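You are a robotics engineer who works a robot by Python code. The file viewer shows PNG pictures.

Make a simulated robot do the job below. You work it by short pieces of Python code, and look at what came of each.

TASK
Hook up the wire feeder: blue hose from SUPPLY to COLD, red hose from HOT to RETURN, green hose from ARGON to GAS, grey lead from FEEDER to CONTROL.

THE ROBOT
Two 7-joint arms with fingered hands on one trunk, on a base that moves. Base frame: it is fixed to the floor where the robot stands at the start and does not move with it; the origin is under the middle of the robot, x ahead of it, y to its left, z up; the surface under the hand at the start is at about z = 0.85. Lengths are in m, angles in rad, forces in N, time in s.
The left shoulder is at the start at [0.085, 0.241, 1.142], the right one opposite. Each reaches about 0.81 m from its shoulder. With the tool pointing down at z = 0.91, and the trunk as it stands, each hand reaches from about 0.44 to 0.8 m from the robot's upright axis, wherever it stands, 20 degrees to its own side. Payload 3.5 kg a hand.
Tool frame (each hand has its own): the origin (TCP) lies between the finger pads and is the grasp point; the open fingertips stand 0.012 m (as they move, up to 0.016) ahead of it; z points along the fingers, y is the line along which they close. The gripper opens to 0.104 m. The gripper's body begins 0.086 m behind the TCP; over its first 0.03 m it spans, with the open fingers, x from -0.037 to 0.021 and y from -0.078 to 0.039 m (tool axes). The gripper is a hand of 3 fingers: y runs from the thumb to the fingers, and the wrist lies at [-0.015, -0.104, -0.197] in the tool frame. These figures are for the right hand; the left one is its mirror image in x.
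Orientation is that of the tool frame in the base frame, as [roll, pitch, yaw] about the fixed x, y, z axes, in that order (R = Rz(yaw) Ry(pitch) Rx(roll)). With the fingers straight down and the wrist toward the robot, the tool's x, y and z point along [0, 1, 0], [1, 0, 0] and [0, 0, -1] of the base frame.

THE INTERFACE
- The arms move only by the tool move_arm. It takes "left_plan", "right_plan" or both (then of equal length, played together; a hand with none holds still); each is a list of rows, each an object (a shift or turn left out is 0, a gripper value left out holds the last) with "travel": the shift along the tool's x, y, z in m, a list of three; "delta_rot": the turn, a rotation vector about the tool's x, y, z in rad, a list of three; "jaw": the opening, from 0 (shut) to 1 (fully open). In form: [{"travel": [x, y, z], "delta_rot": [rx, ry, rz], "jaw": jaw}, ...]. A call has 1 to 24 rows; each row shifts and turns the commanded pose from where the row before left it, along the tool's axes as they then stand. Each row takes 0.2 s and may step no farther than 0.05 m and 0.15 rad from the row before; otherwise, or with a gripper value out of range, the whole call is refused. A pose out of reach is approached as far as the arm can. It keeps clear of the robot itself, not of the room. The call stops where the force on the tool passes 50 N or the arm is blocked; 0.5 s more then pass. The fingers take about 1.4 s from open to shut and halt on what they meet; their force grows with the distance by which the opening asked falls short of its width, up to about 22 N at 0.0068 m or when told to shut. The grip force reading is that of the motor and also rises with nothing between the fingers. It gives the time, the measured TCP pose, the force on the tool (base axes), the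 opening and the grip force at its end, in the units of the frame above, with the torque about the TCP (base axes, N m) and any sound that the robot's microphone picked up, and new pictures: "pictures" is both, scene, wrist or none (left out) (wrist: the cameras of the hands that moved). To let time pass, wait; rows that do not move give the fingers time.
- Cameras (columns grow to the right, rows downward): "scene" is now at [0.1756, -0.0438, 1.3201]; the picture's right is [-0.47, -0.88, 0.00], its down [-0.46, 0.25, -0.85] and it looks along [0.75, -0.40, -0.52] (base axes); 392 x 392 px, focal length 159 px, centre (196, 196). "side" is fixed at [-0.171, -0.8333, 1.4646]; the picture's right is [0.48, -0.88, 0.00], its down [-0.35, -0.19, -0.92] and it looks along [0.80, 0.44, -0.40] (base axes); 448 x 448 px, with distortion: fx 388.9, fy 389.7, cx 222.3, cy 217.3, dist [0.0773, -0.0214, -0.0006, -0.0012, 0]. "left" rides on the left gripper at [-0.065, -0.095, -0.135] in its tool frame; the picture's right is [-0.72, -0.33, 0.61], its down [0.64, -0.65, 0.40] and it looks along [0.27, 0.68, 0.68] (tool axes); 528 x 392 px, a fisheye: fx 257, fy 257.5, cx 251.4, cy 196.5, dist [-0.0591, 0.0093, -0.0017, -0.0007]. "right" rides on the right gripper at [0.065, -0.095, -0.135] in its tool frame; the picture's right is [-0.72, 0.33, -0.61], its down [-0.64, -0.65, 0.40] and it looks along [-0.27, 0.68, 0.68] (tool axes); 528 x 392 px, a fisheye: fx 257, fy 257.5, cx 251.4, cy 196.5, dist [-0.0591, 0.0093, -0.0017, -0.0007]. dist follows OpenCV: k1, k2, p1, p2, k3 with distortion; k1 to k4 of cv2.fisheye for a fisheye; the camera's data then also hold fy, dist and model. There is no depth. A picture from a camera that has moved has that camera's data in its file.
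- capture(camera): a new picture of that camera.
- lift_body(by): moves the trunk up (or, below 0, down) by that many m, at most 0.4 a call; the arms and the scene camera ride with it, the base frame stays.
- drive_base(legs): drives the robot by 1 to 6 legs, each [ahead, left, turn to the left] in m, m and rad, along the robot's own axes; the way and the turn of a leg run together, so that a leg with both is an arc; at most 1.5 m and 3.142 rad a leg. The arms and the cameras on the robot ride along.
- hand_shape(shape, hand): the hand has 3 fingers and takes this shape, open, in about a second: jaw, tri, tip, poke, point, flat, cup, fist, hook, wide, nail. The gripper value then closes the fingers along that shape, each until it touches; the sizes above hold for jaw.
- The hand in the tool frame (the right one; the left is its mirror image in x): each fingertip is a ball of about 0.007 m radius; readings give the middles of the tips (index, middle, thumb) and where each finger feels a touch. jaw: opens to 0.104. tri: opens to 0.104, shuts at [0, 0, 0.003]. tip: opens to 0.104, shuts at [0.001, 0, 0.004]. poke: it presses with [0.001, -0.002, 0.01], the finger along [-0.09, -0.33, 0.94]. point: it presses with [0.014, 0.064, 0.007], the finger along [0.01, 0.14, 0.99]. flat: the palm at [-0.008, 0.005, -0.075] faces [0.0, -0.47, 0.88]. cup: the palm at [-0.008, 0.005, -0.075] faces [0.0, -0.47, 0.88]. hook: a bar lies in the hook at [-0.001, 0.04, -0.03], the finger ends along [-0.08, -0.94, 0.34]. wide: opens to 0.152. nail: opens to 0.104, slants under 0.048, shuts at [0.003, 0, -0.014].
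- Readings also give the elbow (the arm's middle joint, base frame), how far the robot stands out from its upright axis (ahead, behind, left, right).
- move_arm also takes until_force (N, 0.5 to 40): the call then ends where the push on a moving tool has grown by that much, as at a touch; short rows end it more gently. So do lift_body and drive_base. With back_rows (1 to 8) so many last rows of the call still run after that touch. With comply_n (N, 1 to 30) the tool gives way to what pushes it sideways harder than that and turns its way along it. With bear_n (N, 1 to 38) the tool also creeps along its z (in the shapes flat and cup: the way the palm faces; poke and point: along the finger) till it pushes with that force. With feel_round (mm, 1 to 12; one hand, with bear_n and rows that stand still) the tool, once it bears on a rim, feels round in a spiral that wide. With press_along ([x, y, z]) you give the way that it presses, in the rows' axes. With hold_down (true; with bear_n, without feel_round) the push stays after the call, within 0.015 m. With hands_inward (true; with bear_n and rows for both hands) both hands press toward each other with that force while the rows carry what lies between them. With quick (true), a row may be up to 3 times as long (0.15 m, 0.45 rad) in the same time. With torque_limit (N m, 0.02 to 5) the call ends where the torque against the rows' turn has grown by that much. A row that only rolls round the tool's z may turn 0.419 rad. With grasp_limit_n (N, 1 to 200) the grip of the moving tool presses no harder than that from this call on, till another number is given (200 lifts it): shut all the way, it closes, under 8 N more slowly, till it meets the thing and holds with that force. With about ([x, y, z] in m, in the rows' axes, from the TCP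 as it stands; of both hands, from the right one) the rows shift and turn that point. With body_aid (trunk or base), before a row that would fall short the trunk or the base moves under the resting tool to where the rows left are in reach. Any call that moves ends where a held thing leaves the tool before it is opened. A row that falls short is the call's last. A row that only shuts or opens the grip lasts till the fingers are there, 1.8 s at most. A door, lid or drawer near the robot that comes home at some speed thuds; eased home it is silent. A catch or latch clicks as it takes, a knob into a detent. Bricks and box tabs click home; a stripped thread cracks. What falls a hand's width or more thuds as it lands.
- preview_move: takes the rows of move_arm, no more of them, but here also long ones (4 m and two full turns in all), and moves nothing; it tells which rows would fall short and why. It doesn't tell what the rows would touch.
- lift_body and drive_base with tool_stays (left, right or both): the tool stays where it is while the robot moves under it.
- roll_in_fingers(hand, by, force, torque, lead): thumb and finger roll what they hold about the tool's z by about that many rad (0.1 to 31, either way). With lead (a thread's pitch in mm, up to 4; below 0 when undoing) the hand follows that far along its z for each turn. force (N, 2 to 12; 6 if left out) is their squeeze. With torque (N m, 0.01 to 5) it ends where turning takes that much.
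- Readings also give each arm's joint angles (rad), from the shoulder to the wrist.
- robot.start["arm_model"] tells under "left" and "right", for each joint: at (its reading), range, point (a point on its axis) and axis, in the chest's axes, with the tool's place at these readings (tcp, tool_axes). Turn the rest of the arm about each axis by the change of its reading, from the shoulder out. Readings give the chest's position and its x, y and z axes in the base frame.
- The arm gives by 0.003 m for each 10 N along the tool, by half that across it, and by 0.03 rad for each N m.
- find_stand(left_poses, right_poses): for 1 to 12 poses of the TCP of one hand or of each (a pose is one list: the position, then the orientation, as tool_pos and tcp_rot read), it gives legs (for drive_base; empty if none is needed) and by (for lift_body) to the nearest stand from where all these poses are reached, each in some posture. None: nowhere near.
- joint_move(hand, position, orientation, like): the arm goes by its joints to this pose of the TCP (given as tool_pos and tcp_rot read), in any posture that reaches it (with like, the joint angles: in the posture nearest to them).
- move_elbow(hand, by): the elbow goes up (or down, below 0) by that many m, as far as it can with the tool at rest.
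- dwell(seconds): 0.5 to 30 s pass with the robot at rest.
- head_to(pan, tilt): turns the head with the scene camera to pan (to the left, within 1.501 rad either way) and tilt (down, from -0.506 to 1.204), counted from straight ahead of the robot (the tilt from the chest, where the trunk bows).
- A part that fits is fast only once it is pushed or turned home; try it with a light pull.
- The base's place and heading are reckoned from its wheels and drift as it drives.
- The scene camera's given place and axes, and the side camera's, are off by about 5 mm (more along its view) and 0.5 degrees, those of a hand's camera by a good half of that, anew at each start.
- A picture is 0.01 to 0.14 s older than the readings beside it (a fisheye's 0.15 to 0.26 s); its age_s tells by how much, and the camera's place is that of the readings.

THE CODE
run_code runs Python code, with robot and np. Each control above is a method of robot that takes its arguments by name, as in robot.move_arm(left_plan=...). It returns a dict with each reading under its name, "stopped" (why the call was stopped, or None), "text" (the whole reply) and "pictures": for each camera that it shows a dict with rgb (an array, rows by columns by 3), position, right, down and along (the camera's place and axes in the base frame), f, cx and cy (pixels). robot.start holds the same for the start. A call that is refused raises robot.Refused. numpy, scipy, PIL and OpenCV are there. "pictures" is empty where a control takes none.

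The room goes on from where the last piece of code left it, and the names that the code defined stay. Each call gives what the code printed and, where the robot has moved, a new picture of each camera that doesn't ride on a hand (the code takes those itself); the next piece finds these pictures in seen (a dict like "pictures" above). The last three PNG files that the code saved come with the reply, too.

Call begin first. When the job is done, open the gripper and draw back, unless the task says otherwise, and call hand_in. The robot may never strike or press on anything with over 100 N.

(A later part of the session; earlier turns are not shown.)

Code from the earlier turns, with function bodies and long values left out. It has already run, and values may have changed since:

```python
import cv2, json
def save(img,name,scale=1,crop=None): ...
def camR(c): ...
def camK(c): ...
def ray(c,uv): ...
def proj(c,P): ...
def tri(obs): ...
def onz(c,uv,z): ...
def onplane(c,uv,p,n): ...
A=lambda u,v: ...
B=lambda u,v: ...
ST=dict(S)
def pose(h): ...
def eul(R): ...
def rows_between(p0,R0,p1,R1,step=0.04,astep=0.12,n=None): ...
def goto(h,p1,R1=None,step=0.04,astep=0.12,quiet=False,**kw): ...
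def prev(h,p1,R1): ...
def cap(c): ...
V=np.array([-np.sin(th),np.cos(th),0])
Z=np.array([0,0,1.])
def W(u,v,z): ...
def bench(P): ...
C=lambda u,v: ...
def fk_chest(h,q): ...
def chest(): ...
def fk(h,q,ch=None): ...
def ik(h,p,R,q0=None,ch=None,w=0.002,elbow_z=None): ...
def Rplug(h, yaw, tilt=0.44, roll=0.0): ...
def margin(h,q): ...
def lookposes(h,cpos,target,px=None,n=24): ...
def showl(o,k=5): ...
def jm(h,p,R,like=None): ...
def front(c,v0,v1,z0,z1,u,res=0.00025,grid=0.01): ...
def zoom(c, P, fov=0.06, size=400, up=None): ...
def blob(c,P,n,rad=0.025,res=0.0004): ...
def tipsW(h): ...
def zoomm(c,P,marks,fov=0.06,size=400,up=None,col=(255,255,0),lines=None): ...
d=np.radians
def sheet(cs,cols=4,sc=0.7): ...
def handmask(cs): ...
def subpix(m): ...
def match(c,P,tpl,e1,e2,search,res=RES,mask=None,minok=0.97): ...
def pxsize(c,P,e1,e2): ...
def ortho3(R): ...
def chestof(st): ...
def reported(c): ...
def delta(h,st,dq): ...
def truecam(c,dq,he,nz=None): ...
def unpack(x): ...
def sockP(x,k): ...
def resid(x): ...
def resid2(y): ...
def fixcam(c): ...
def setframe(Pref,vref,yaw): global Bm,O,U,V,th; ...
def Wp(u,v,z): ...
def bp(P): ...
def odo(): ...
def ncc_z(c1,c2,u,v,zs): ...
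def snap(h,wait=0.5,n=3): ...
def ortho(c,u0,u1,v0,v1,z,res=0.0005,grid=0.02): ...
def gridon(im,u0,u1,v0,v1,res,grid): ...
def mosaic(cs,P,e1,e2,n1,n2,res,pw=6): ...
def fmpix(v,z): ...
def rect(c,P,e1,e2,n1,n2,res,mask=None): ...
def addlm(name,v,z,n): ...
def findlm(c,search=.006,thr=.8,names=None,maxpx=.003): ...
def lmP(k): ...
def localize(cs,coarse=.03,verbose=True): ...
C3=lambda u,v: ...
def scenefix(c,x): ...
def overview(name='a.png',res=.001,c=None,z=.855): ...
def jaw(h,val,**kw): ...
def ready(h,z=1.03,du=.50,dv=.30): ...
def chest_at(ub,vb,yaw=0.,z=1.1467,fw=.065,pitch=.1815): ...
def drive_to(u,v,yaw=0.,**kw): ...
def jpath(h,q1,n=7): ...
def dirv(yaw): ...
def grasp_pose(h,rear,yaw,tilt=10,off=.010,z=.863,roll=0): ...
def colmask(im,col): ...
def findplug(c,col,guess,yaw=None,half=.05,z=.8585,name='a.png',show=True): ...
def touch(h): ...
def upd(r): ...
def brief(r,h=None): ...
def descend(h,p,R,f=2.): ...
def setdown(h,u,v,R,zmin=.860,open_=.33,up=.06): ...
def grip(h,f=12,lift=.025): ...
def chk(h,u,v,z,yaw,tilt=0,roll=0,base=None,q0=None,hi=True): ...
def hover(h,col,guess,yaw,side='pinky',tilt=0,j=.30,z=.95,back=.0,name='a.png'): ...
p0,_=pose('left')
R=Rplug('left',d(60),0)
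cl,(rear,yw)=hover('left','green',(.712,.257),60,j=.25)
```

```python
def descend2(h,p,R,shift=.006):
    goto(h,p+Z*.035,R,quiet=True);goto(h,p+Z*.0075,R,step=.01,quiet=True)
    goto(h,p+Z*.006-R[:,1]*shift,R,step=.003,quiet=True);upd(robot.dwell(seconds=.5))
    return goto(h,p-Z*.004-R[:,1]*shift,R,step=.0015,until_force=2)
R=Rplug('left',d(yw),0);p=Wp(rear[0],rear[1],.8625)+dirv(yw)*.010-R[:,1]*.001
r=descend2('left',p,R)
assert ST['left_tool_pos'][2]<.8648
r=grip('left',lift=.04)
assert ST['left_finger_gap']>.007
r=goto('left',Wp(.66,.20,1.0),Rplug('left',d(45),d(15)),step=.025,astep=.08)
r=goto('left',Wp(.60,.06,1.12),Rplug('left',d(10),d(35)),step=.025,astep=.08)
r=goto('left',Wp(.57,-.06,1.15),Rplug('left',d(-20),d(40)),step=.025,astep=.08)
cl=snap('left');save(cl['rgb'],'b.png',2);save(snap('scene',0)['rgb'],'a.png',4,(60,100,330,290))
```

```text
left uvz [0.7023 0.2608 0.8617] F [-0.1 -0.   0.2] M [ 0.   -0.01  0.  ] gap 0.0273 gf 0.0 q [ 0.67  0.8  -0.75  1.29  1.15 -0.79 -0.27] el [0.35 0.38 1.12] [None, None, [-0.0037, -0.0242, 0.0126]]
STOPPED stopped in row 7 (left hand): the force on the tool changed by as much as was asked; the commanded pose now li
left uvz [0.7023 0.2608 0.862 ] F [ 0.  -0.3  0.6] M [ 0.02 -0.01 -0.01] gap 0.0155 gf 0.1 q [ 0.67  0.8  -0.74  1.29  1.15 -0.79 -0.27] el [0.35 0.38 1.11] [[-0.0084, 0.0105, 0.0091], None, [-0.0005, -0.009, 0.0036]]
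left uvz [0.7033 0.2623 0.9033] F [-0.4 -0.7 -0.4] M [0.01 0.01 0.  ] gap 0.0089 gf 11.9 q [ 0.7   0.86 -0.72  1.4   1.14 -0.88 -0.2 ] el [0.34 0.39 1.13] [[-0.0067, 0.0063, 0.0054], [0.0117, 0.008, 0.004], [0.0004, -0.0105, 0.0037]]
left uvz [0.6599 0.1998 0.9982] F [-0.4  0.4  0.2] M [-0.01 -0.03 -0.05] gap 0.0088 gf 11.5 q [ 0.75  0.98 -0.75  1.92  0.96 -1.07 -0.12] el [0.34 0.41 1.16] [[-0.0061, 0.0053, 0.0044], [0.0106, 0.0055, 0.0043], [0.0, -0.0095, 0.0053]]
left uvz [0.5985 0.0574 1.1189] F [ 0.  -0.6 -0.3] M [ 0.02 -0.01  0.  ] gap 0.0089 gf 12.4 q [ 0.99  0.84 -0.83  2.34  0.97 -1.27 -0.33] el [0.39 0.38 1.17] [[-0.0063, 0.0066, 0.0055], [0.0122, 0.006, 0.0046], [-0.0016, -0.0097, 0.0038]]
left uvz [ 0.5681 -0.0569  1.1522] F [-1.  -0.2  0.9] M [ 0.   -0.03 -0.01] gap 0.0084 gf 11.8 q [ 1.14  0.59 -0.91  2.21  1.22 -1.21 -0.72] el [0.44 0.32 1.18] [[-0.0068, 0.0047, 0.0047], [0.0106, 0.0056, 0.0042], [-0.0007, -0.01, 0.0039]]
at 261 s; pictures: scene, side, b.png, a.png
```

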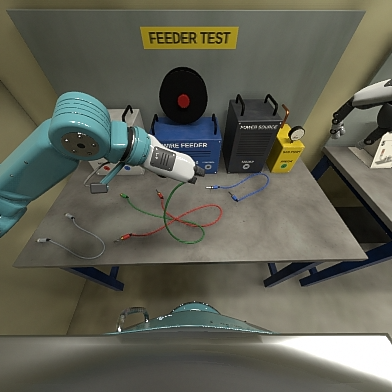

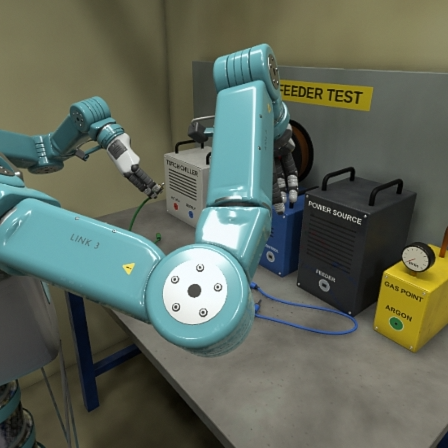

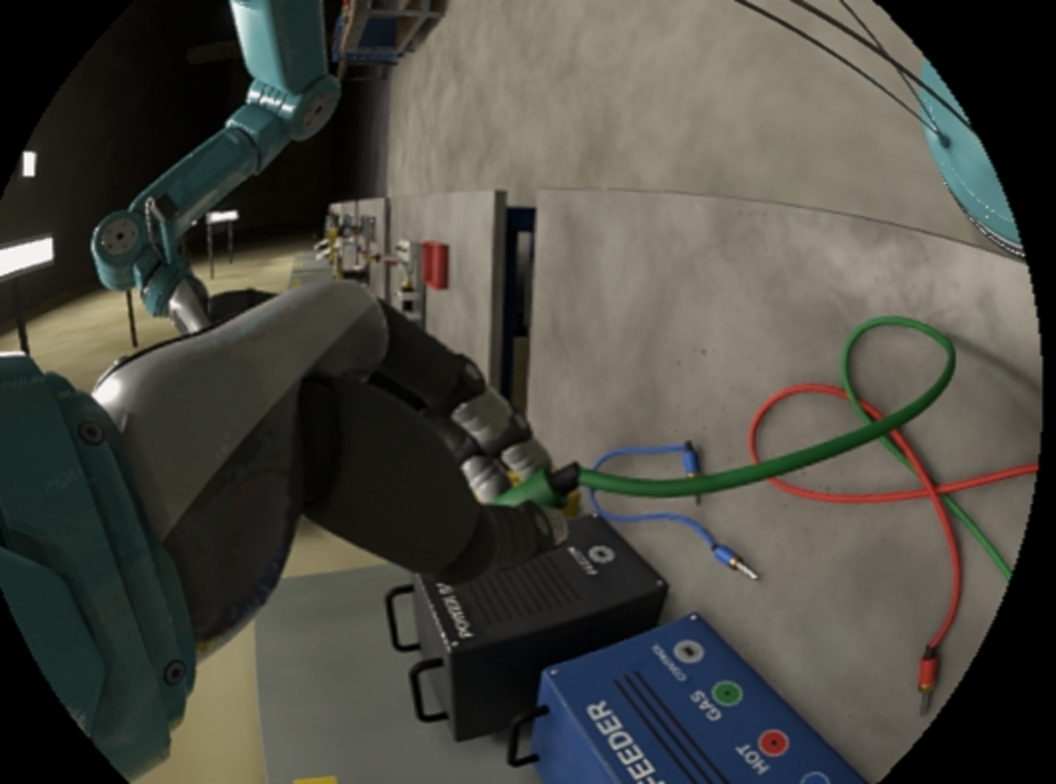

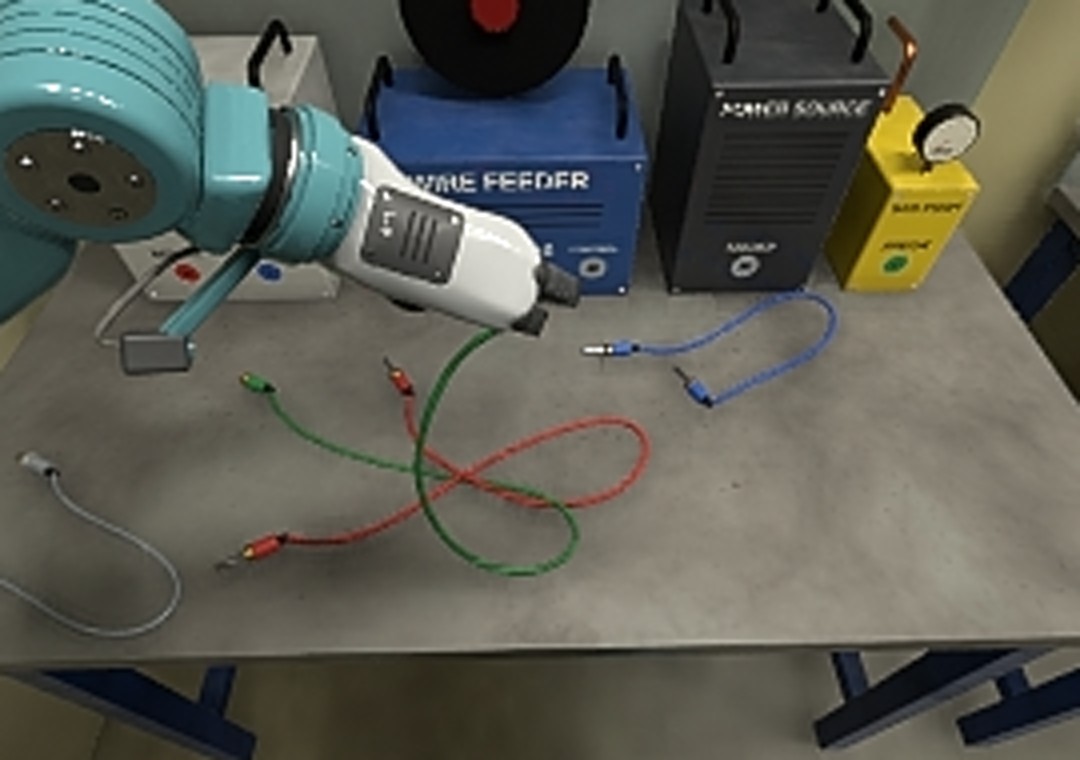

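```python
r=goto('left',Wp(.53,-.04,1.18),Rplug('left',d(0),d(40)),step=.025,astep=.08)
r=drive_to(.15,-.35)
cl=snap('left');save(cl['rgb'],'b.png',2);save(snap('scene',0)['rgb'],'a.png',4,(20,100,290,290))
```

```text
left uvz [ 0.5326 -0.0423  1.179 ] F [-0.4 -0.1 -1.2] M [0.05 0.02 0.01] gap 0.0091 gf 11.4 q [ 1.23  0.52 -0.93  2.46  0.93 -1.52 -0.14] el [0.46 0.3  1.19] [[-0.0056, 0.0045, 0.0048], [0.0109, 0.0058, 0.0037], [-0.0004, -0.0101, 0.005]]
left uvz [ 0.5333 -0.3135  1.1785] F [ 0.   0.4 -0.5] M [ 0.02 -0.   -0.01] gap 0.0091 gf 12.1 q [ 1.23  0.52 -0.93  2.46  0.94 -1.52 -0.14] el [0.46 0.03 1.19] [[-0.0064, 0.0053, 0.0054], [0.0113, 0.0062, 0.004], [-0.0014, -0.0098, 0.0046]]
right uvz [ 0.602  -0.6999  1.2275] F [ 1.  -0.4  1.2] M [-0.01 -0.    0.  ] gap 0.0323 gf 0.1 q [ 1.11  1.11 -0.39  2.02  1.3  -1.69  0.02] el [ 0.33 -0.85  1.24] 
base [ 0.1481 -0.3404 -0.0045]
at 266 s; pictures: scene, side, b.png, a.png
```

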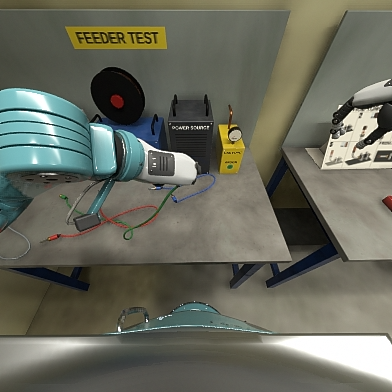

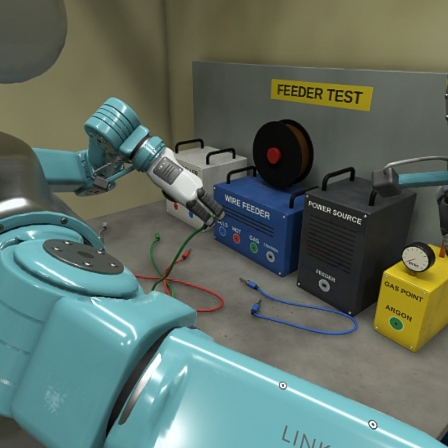

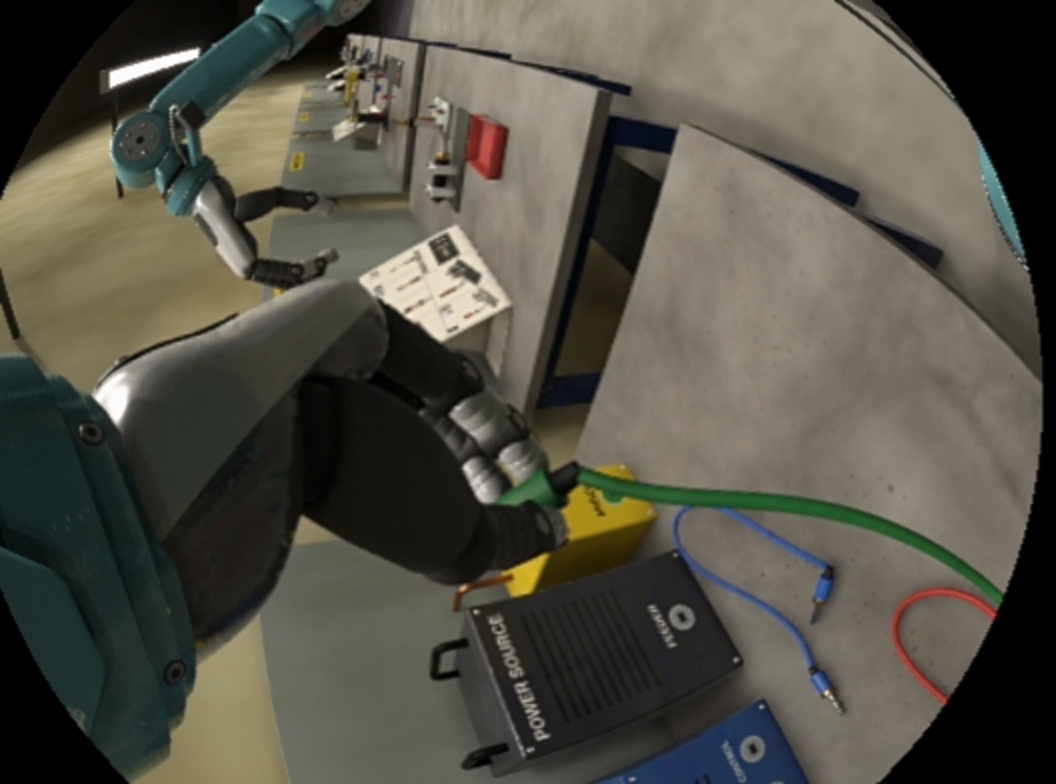

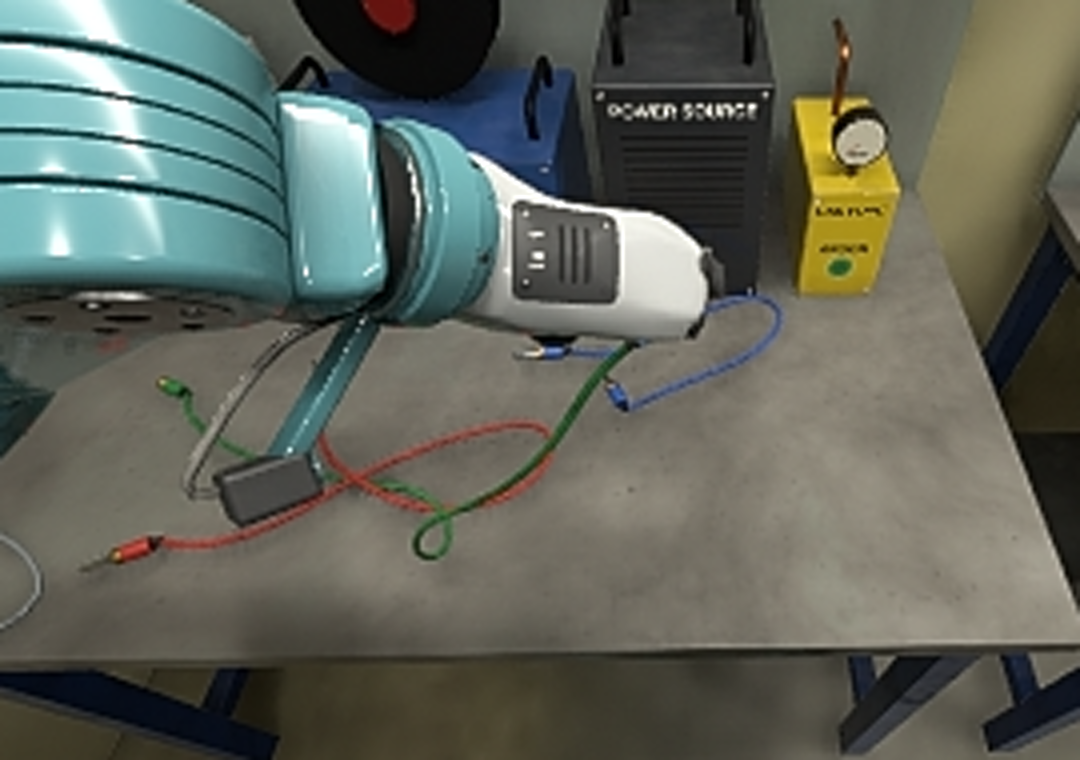

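```python
chk('left',.62,-.40,.864,-35,q0=ST['left_joint angles']);chk('left',.62,-.40,.864,-35,base=(.2,-.42),q0=ST['left_joint angles'])
r=goto('left',Wp(.58,-.33,1.05),Rplug('left',d(-20),d(20)),step=.025,astep=.08)
R=Rplug('left',d(-35),0)
r=goto('left',Wp(.61,-.38,.92),R,step=.025,astep=.08)
cl=snap('left');save(cl['rgb'],'b.png',2);save(snap('scene',0)['rgb'],'a.png',4,(20,100,290,290))
```

```text
left (0.62, -0.4, 0.864, -35) base None q [ 1.12 -0.3  -0.79  0.25  1.22 -1.4  -1.83] err 0.002 0.004 marg 0.11 el [ 0.45 -0.21  1.16]
left (0.62, -0.4, 0.864, -35) base (0.2, -0.42) q [ 0.86  0.18 -0.98  1.14  1.36 -1.48 -1.48] err 0.000 0.000 marg 0.53 el [ 0.47 -0.15  1.09]
left uvz [ 0.5781 -0.3284  1.0492] F [ 0.5  0.5 -0.2] M [-0.02 -0.02 -0.04] gap 0.0092 gf 11.9 q [ 1.06  0.51 -1.01  1.91  1.37 -1.24 -0.85] el [0.44 0.02 1.15] [[-0.0062, 0.004, 0.0049], [0.0113, 0.006, 0.0045], [-0.0007, -0.0104, 0.0042]]
left uvz [ 0.5995 -0.3619  0.9649] F [-0.2 -0.5  0.4] M [-0.02 -0.03 -0.01] gap 0.0 gf 6.7 q [ 1.09  0.22 -1.11  1.32  1.51 -1.36 -1.22] el [ 0.46 -0.06  1.14] 
STOPPED stopped in row 6 (left hand): the held thing left the tool; the commanded pose is now the measured one
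{'heard': 'thud'}
at 269 s; pictures: scene, side, b.png, a.png
```

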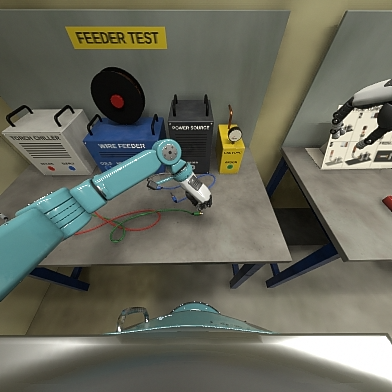

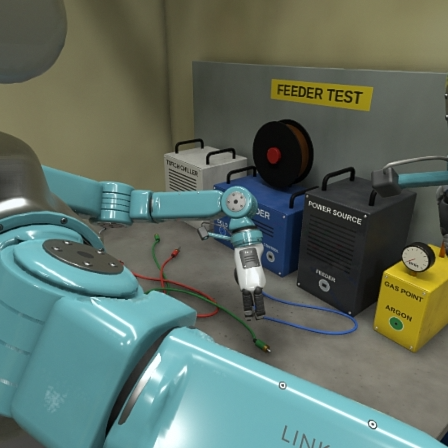

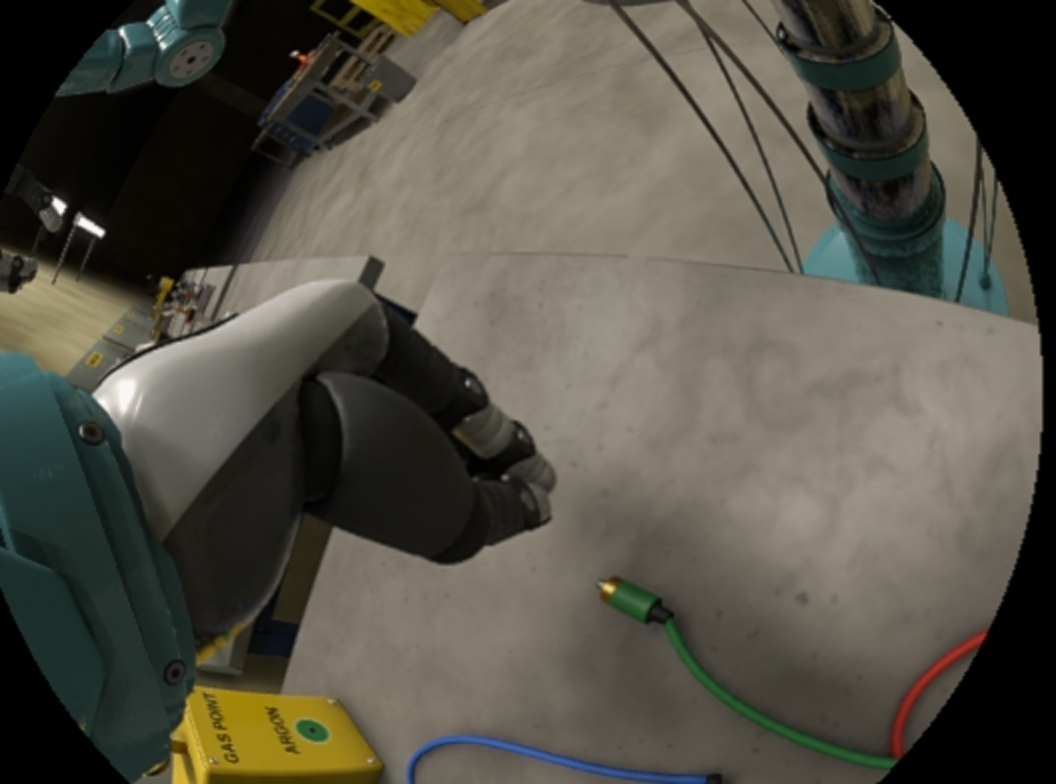

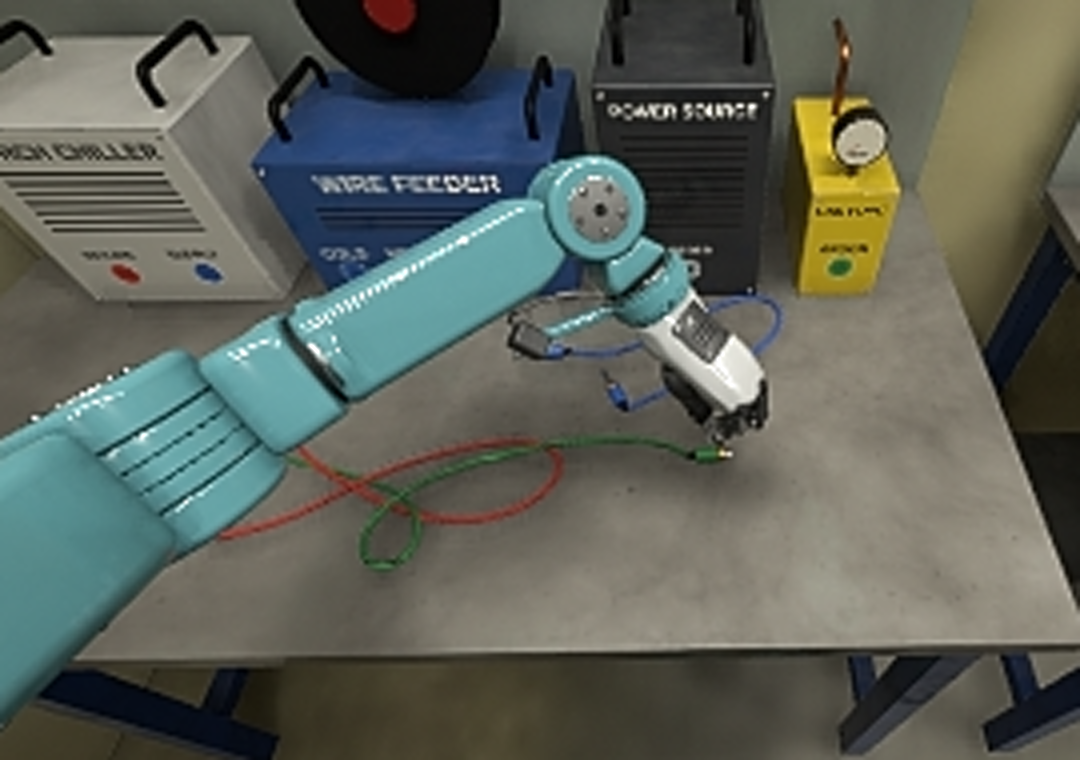

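```python
jaw('left',.3)
r=goto('left',Wp(.58,-.22,1.08),Rplug('left',d(20),d(15)))
r=ready('left',z=1.1,du=.48,dv=.30)
r=drive_to(.12,-.12)
overview('c.png')
# right hand in front, fingers down, its pinky... look along the tool x axis from the left hand
pR=Wp(.60,-.14,1.0);RR=Rplug('right',d(-75),0)
r=goto('right',pR,RR)
o=lookposes('left',pR+RR[:,0]*.24+Z*.03,pR+Z*.03,px=(370,170))
for t in o[:6]: print(round(t[0],2),'tcp',bp(t[1]),'q',t[3].round(2),'el',bp(t[4]).round(2),'wr',bp(t[5]).round(2))
```

```text
left uvz [ 0.5799 -0.2177  1.0795] F [-0.5  0.2 -0.5] M [-0.02  0.   -0.02] gap 0.0319 gf 0.0 q [ 1.01  0.8  -0.88  2.21  1.12 -1.32 -0.1 ] el [0.4  0.1  1.17] 
left uvz [ 0.631  -0.0435  1.1007] F [-0.2 -0.5  0. ] M [-0.01  0.01  0.02] gap 0.0319 gf 0.2 q [ 0.95  1.13 -0.73  2.13  1.02 -1.33  0.24] el [0.33 0.16 1.21] 
left uvz [0.6049 0.1734 1.1002] F [-0.2 -0.5  0.3] M [-0.02  0.03 -0.01] gap 0.0319 gf 0.1 q [ 0.95  1.13 -0.73  2.13  1.01 -1.33  0.24] el [0.3  0.38 1.21] 
right uvz [ 0.5752 -0.4829  1.2293] F [-0.1 -0.1 -0.3] M [ 0.04 -0.01  0.  ] gap 0.0323 gf 0.1 q [ 1.11  1.11 -0.39  2.02  1.3  -1.69  0.02] el [ 0.3  -0.63  1.24] 
base [ 0.1261 -0.1207 -0.0125]
right uvz [ 0.6017 -0.1399  0.9958] F [-0.8  0.6 -0.3] M [ 0.03 -0.05  0.  ] gap 0.0323 gf 0.1 q [ 0.89  0.26 -1.02  1.85  0.38 -1.58  0.84] el [ 0.4  -0.42  1.1 ] 
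1.09 tcp [ 0.5959 -0.0512  1.1175] q [ 0.56  0.85 -0.78  1.87 -0.42  0.61  0.13] el [0.3  0.33 1.11] wr [0.52 0.16 1.1 ]
1.09 tcp [ 0.5734 -0.0573  1.1194] q [ 0.48  0.85 -0.74  1.94 -0.5   0.62 -0.08] el [0.28 0.33 1.1 ] wr [0.5  0.15 1.1 ]
1.11 tcp [ 0.6171 -0.0455  1.1096] q [ 0.63  0.84 -0.83  1.79 -0.34  0.6   0.34] el [0.31 0.33 1.11] wr [0.54 0.16 1.1 ]
1.13 tcp [ 0.5512 -0.0632  1.1152] q [ 0.4   0.84 -0.7   1.99 -0.59  0.64 -0.3 ] el [0.27 0.33 1.09] wr [0.48 0.15 1.09]
1.16 tcp [ 0.6356 -0.0406  1.0963] q [ 0.69  0.82 -0.88  1.69 -0.28  0.61  0.54] el [0.32 0.32 1.12] wr [0.55 0.17 1.1 ]
1.19 tcp [ 0.5307 -0.0687  1.1053] q [ 0.33  0.83 -0.68  2.01 -0.69  0.66 -0.53] el [0.26 0.33 1.09] wr [0.47 0.14 1.08]
at 279 s; pictures: scene, side, c.png
```

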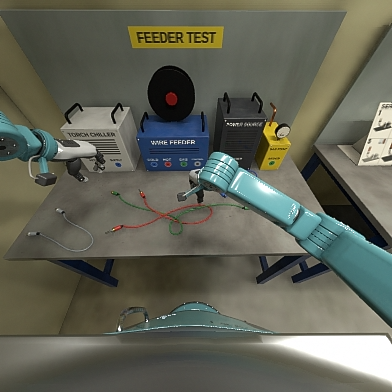

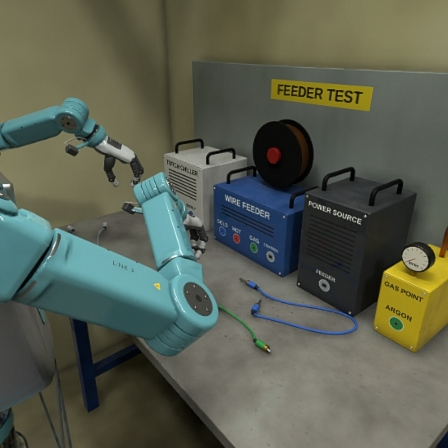

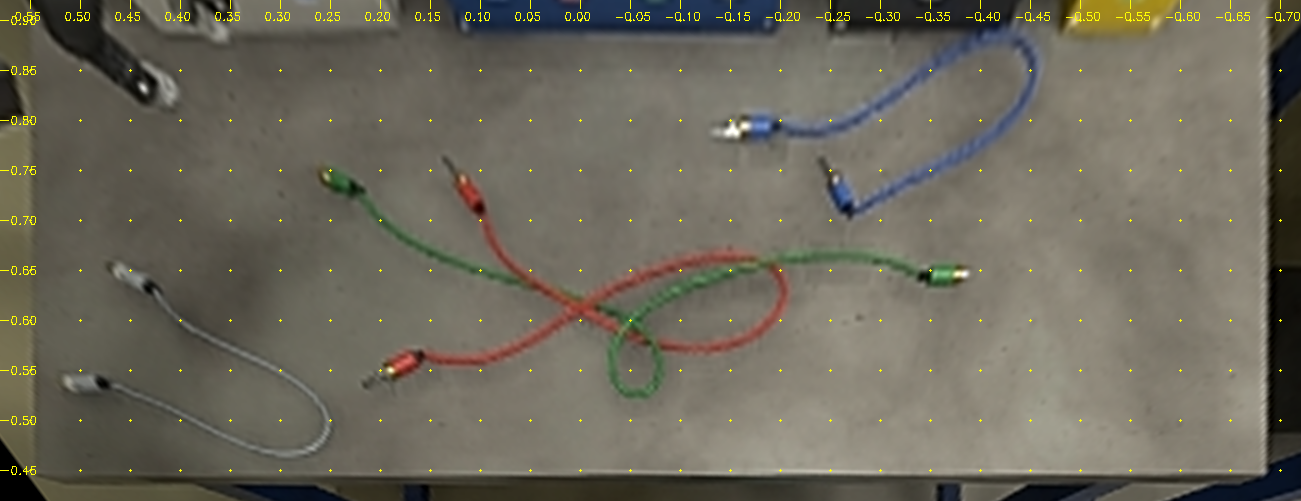

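```python
o=lookposes('left',pR+RR[:,0]*.27+Z*.02,pR+Z*.02,px=(370,170))
t=o[0];print(bp(t[1]),t[3].round(2))
r=goto('left',t[1]+V*.08,t[2]);r=goto('left',t[1],t[2])
def handview(c,h,fov=.09,size=450):
    p,R=pose(h);im,_=rect(c,p-R[:,2]*.02,R[:,1],R[:,2],size,size,fov/size);im=im.copy()
    f=lambda y,z:(int(round(size/2+y*size/fov)),int(round(size/2+(z+.02)*size/fov)))
    for T in ST[h+'_fingertips']: cv2.drawMarker(im,f(T[1],T[2]),(255,255,0),cv2.MARKER_CROSS,9,1)
    cv2.drawMarker(im,f(0,0),(255,0,0),cv2.MARKER_CROSS,13,1);return im
ims=[]
for sh in ['jaw','tri','tip','nail']:
    if sh!='jaw': upd(robot.hand_shape(shape=sh,hand='right'))
    row=[]
    for j in (.30,.12):
        jaw('right',j);c=snap('left',.8);print(sh,j,ST['right_finger_gap'],ST['right_fingertips']);row.append(handview(c,'right',.09,360))
    ims.append(np.vstack(row))
save(np.hstack(ims),'a.png');save(c['rgb'],'b.png',2)
```

```text
[ 0.5881 -0.0223  1.1075] [ 0.46  0.89 -0.69  1.86 -0.39  0.69  0.1 ]
left uvz [0.5865 0.058  1.1075] F [-0.7 -0.4 -0.5] M [-0.02 -0.05 -0.01] gap 0.0319 gf 0.0 q [ 0.5   1.11 -0.76  1.76 -0.1   0.9  -0.08] el [0.26 0.38 1.16] 
left uvz [ 0.5899 -0.0213  1.1093] F [-0.1  0.7 -0.3] M [0.04 0.03 0.03] gap 0.0319 gf 0.1 q [ 0.56  0.95 -0.84  1.85 -0.21  0.68 -0.05] el [0.29 0.35 1.13] 
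jaw 0.3 0.0304 [[0.0057, 0.0226, 0.0042], [-0.0103, 0.0234, 0.0048], [0.0005, -0.023, 0.0023]]
jaw 0.12 0.0134 [[0.006, 0.0128, 0.0042], [-0.0114, 0.0143, 0.0048], [-0.0006, -0.0143, 0.0027]]
tri 0.3 0.0302 [[0.0078, 0.0232, 0.0041], [-0.0088, 0.0221, 0.0044], [-0.0004, -0.0231, 0.0024]]
tri 0.12 0.0121 [[0.0082, 0.0133, 0.004], [-0.0089, 0.013, 0.0043], [-0.0001, -0.0141, 0.0026]]
tip 0.3 0.0328 [[-0.0002, 0.0217, 0.0042], [-0.0095, -0.0041, -0.0473], [-0.0008, -0.0239, 0.0033]]
tip 0.12 0.0116 [[-0.0005, 0.0127, 0.0041], [-0.0089, -0.0038, -0.047], [-0.0008, -0.0136, 0.0028]]
nail 0.3 0.0309 [[0.0018, 0.0224, -0.0131], [-0.0089, -0.0038, -0.047], [0.0027, -0.0243, -0.0151]]
nail 0.12 0.0116 [[0.0023, 0.0129, -0.0134], [-0.0084, -0.0045, -0.0471], [0.0033, -0.0137, -0.0147]]
at 305 s; pictures: scene, side, a.png, b.png
```

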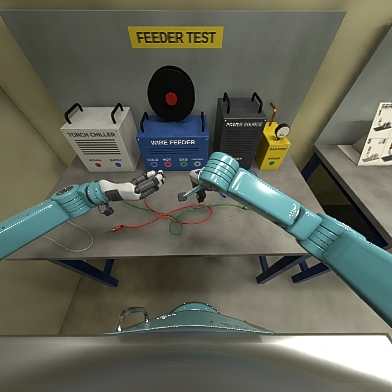

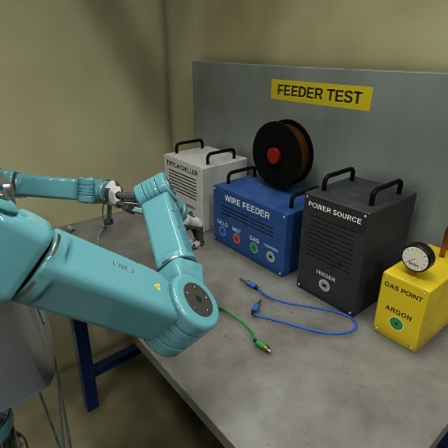

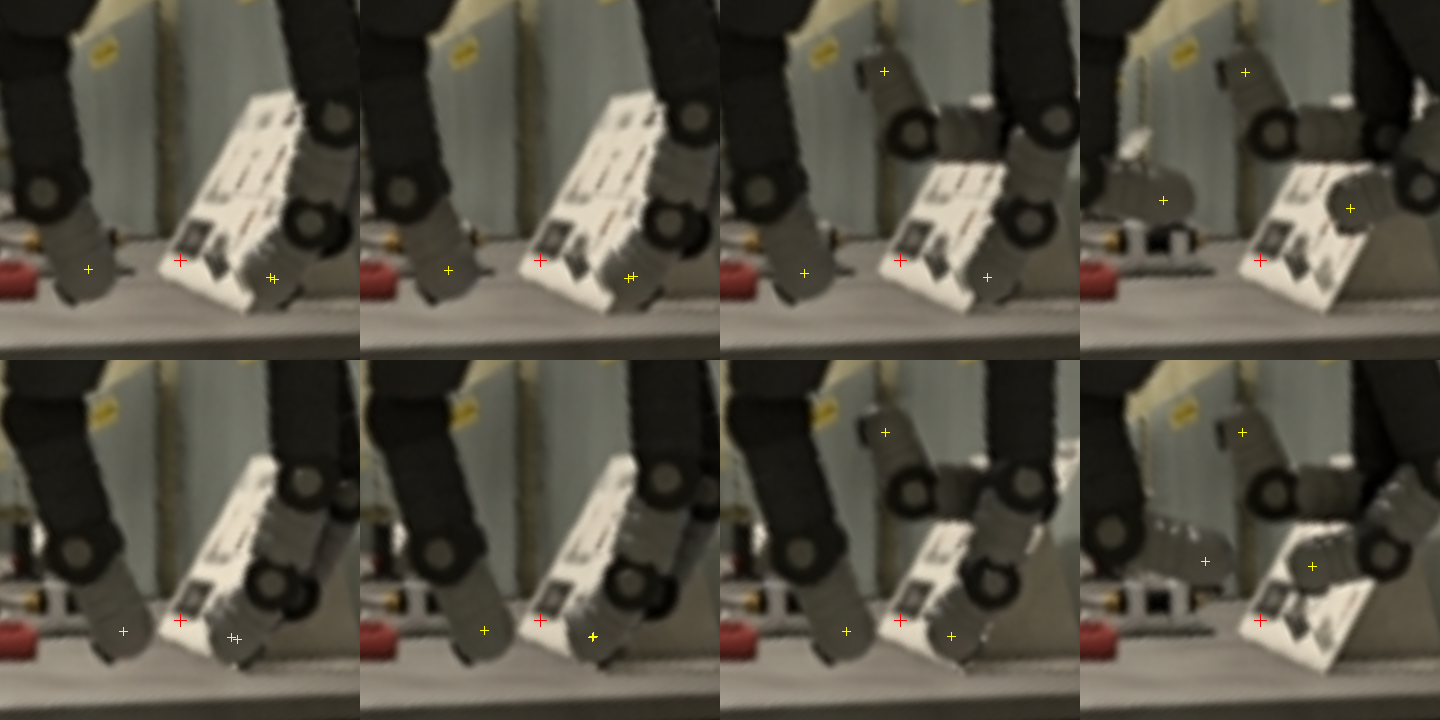

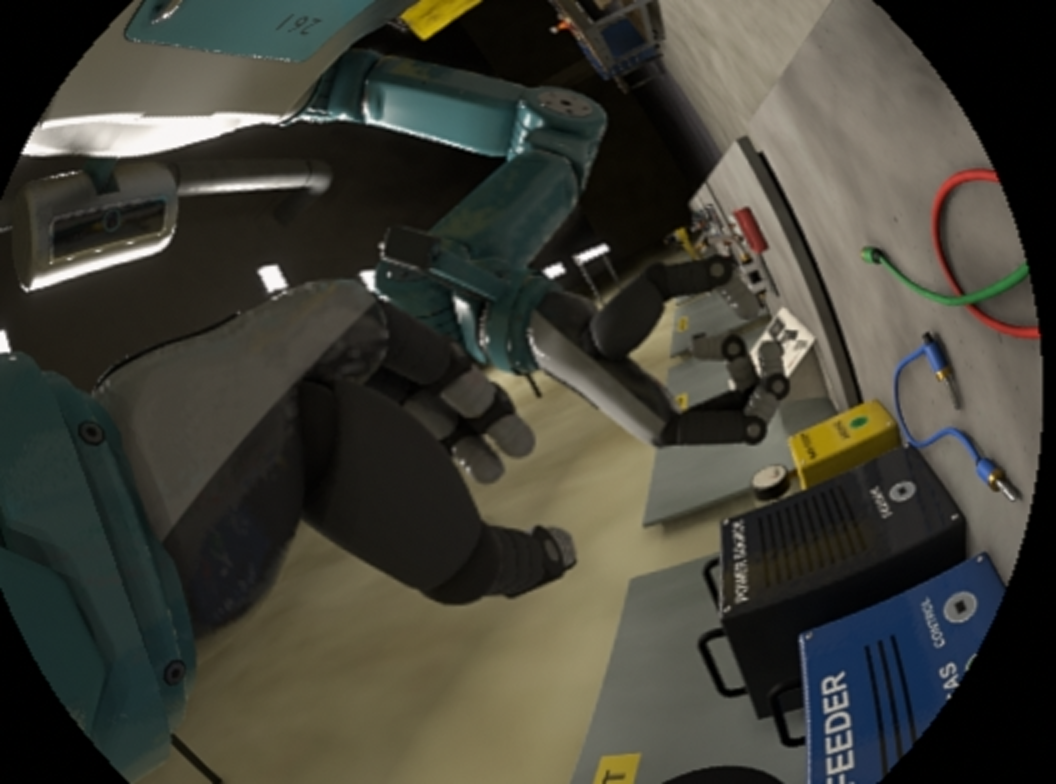

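```python
upd(robot.hand_shape(shape='tri',hand='right'));jaw('right',.3)
r=goto('left',t[1]+V*.12,t[2])
r=goto('left',Wp(.66,.14,1.03),Rplug('left',d(40),d(15)))
upd(robot.hand_shape(shape='tri',hand='left'));jaw('left',.3)
r=ready('right',z=1.08,du=.46,dv=.30)
r=drive_to(.17,-.07)
cl,(rear,yw)=hover('left','red',(.728,.11),35,tilt=15)
cr=snap('right',0);localize([cl,cr]);rear,yw=findplug(cl,'red',(.728,.11),35)
save(cl['rgb'],'b.png',2)
```

```text
left uvz [0.5885 0.1    1.1075] F [-0.1 -0.1 -0.1] M [-0.01 -0.    0.01] gap 0.0319 gf 0.1 q [ 0.45  1.16 -0.7   1.68 -0.08  1.02 -0.09] el [0.25 0.39 1.17] 
left uvz [0.6586 0.1377 1.0277] F [-1.3 -0.3  0.2] M [-0.01  0.01  0.02] gap 0.0319 gf 0.0 q [ 2.19  0.83 -2.57  1.83  1.37 -0.29  0.18] el [0.38 0.33 1.38] 
right uvz [ 0.584  -0.4204  1.082 ] F [ 0.7 -0.6 -0.3] M [-0.04 -0.01 -0.04] gap 0.0318 gf 0.0 q [ 0.84  1.13 -0.68  2.19  0.96 -1.32  0.26] el [ 0.28 -0.63  1.2 ] 
left uvz [0.7016 0.1903 1.0289] F [-0.4  0.1 -0.2] M [-0.01 -0.03  0.04] gap 0.0308 gf 0.0 q [ 2.18  0.83 -2.57  1.82  1.35 -0.29  0.19] el [0.42 0.38 1.38] 
right uvz [ 0.6279 -0.3687  1.083 ] F [-0.2 -0.6  1.3] M [-0.03 -0.03  0.  ] gap 0.0318 gf 0.1 q [ 0.84  1.12 -0.68  2.19  0.96 -1.32  0.26] el [ 0.33 -0.58  1.2 ] 
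base [ 0.1688 -0.0708 -0.0115]
left uvz [0.7426 0.1197 0.9491] F [ 0.1  0.  -0.8] M [-0.04 -0.01 -0.02] gap 0.0308 gf 0.1 q [ 1.71  0.67 -2.18  1.52  1.31 -0.35  0.06] el [0.47 0.34 1.29] 
red rear [0.7115 0.1034] yaw 35.4 score 0.80
loc n 13 shift [-0.0003  0.0012] dyaw 0.0008 med px 0.11 sd [0.0003 0.0003 0.0026]
loc n 24 shift [-0.0002 -0.0001] dyaw 0.0002 med px 0.14 sd [0.0002 0.0002 0.0017]
red rear [0.7122 0.1024] yaw 35.3 score 0.80
at 321 s; pictures: scene, side, a.png, b.png
```

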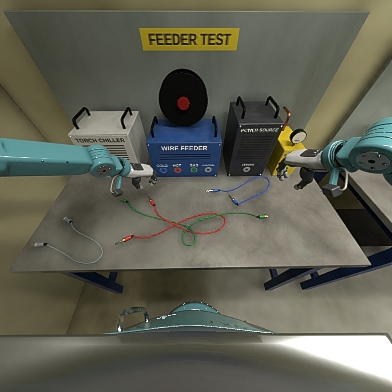

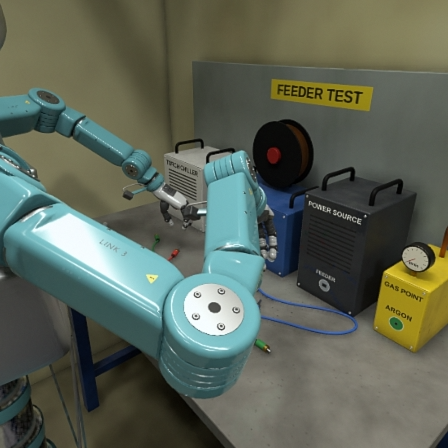

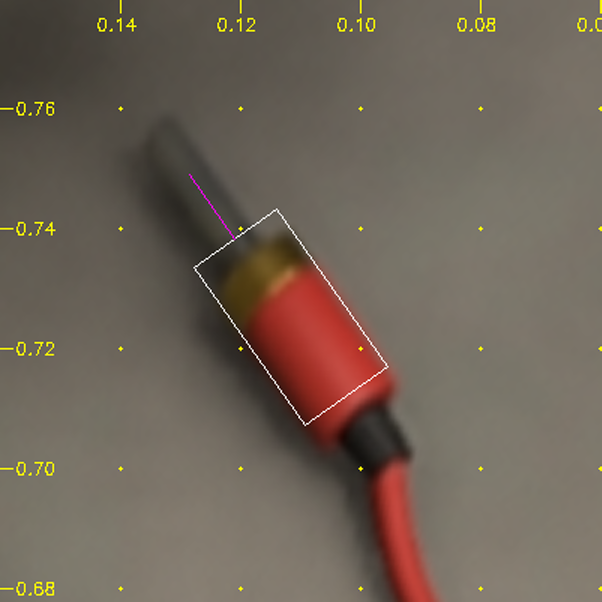

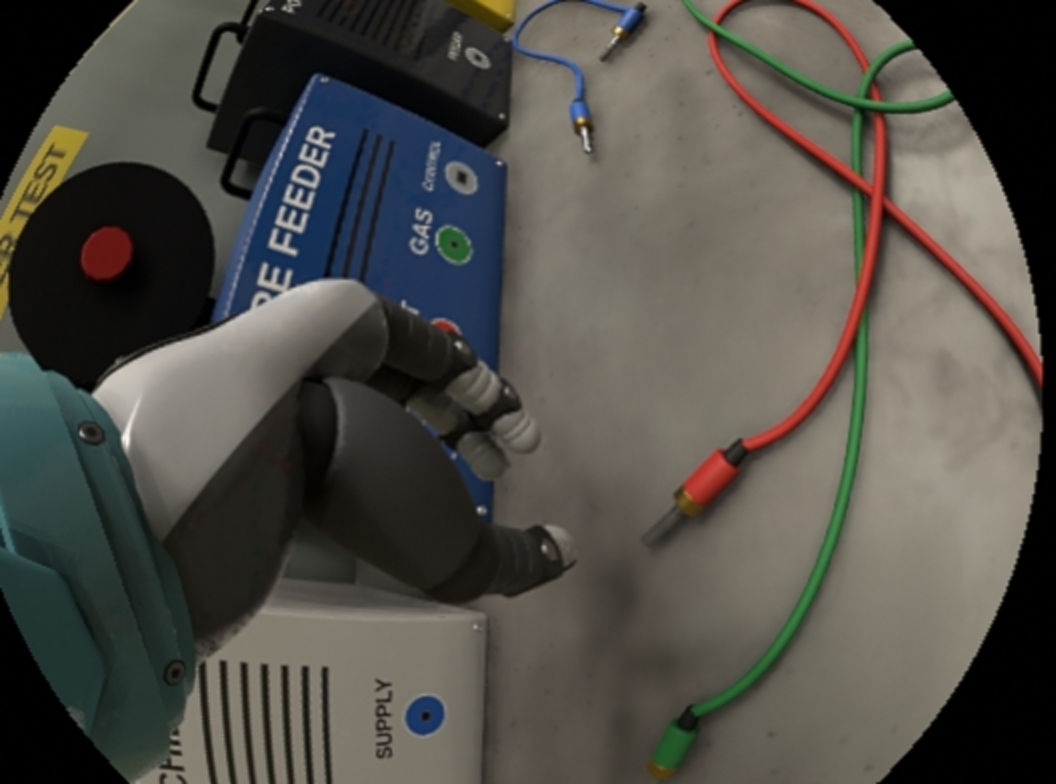

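```python
_colmask=colmask
def colmask(im,col):
    if col!='red': return _colmask(im,col)
    f=im.astype(np.float32);r,g,b=f[...,0],f[...,1],f[...,2];s=r+g+b+1
    return ((r-g)-1.5*np.maximum(g-b,0))/s*.6
rear,yw=findplug(cl,'red',(.728,.11),35)
r=upd(robot.move_elbow(hand='left',by=-0.15));brief(r,'left')
R=Rplug('left',d(yw),d(15));p=Wp(rear[0],rear[1],.863)+dirv(yw)*.011
r=descend('left',p,R)
p0,_=pose('left')
r=goto('left',p0-Z*.002,R,step=.001);r=upd(robot.dwell(seconds=.5));brief(r,'left');print(ST['left_fingertips'])
```

```text
red rear [0.7097 0.1005] yaw 36.6 score 1.30
left uvz [0.7449 0.1186 0.9494] F [-0.1  0.7  0.9] M [ 0.01 -0.01  0.04] gap 0.0308 gf 0.1 q [ 0.95  0.69 -1.    1.52  1.01 -0.93 -0.36] el [0.42 0.34 1.14] 
left uvz [0.7189 0.1068 0.8663] F [-0.3  0.5  1.7] M [-0.01 -0.02  0.03] gap 0.031 gf 0.0 q [ 0.79  0.64 -1.04  1.46  0.85 -0.77 -0.29] el [0.4  0.33 1.11] [[-0.0133, 0.0219, 0.0119], None, None]
STOPPED stopped in row 7 (left hand): the force on the tool changed by as much as was asked; the commanded pose now li
left uvz [0.7186 0.1063 0.8658] F [-0.7 -1.7  4. ] M [-0.11 -0.01 -0.02] gap 0.0316 gf 0.1 q [ 0.79  0.64 -1.04  1.46  0.86 -0.76 -0.3 ] el [0.4  0.33 1.11] [[-0.0126, 0.0237, 0.0127], None, None]
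left uvz [0.719  0.1055 0.8649] F [-1.1 -1.2  4.4] M [-0.1   0.01 -0.05] gap 0.0323 gf 0.2 q [ 0.79  0.64 -1.04  1.46  0.86 -0.76 -0.3 ] el [0.4  0.33 1.11] [[-0.0119, 0.0224, 0.0106], None, None]
[[-0.0087, 0.0226, 0.0036], [0.0076, 0.0229, 0.0043], [-0.0005, -0.0224, 0.0029]]
at 328 s; pictures: scene, side, a.png
```

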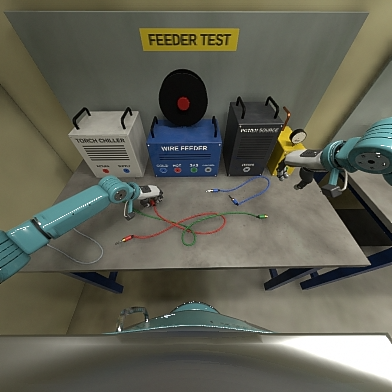

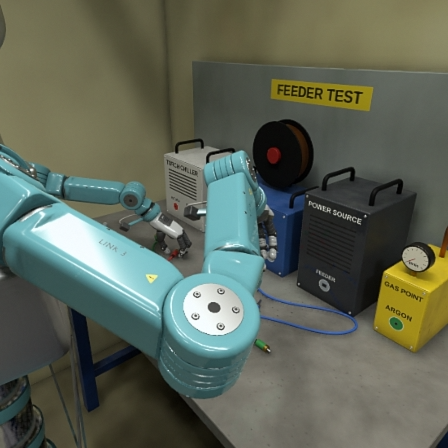

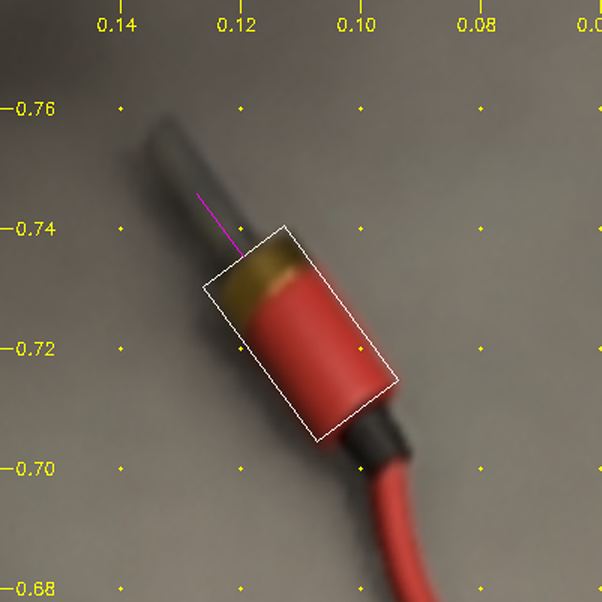

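```python
def close(h,f=12):
    r=jaw(h,0.,grasp_limit_n=f)
    for i in range(6):
        if ST[h+'_grip_force']>.85*f: break
        r=upd(robot.dwell(seconds=.5))
    r=upd(robot.dwell(seconds=.5));brief(r,h);return r
def tipinfo(h): print('  tips',ST[h+'_fingertips'])
r=close('left',12);tipinfo('left')
p0,R=pose('left')
r=goto('left',p0+Z*.015,R,step=.005);tipinfo('left')
for i in range(3):
    r=upd(robot.dwell(seconds=4));brief(r,'left')
cl=snap('left');save(cl['rgb'],'a.png',4,(200,180,330,300))
```

```text
left uvz [0.7196 0.1063 0.8649] F [ 0.5 -0.4  5.6] M [-0.03 -0.    0.01] gap 0.0086 gf 12.3 q [ 0.79  0.64 -1.04  1.47  0.83 -0.77 -0.28] el [0.4  0.33 1.11] [[-0.0098, 0.0078, 0.0058], [0.0081, 0.0058, 0.0055], [-0.0004, -0.0082, 0.0036]]
  tips [[-0.0088, 0.011, 0.0038], [0.008, 0.0103, 0.0042], [0.0, -0.0126, 0.0028]]
left uvz [0.718  0.1064 0.8767] F [-0.3 -0.8 -0.1] M [-0.04  0.01  0.  ] gap 0.0071 gf 8.5 q [ 0.8   0.66 -1.03  1.51  0.84 -0.8  -0.26] el [0.4  0.33 1.11] [[-0.0076, 0.0072, 0.0042], [0.0075, 0.0047, 0.0075], [-0.0012, -0.0076, 0.0051]]
  tips [[-0.0085, 0.0125, 0.0034], [0.0095, 0.0103, 0.004], [0.0, -0.0126, 0.0028]]
left uvz [0.7182 0.106  0.877 ] F [-0.1  0.  -0.1] M [0.02 0.01 0.  ] gap 0.0074 gf 8.2 q [ 0.8   0.65 -1.03  1.51  0.84 -0.81 -0.26] el [0.4  0.33 1.11] [[-0.0076, 0.0076, 0.004], [0.008, 0.006, 0.0074], [0.0003, -0.0075, 0.0048]]
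left uvz [0.7183 0.106  0.877 ] F [-0.2 -0.1 -0.4] M [ 0.    0.02 -0.02] gap 0.0074 gf 8.8 q [ 0.8   0.65 -1.03  1.51  0.84 -0.81 -0.26] el [0.4  0.33 1.11] [[-0.0081, 0.0064, 0.004], [0.0079, 0.0059, 0.0069], [0.0, -0.0083, 0.0055]]
left uvz [0.7183 0.106  0.877 ] F [-0.1 -0.1 -0.2] M [0.01 0.   0.01] gap 0.008 gf 8.5 q [ 0.8   0.65 -1.03  1.51  0.84 -0.81 -0.26] el [0.4  0.33 1.11] [[-0.0087, 0.0075, 0.004], [0.0081, 0.0065, 0.0064], [0.0007, -0.0076, 0.0048]]
at 344 s; pictures: scene, side, a.png
```

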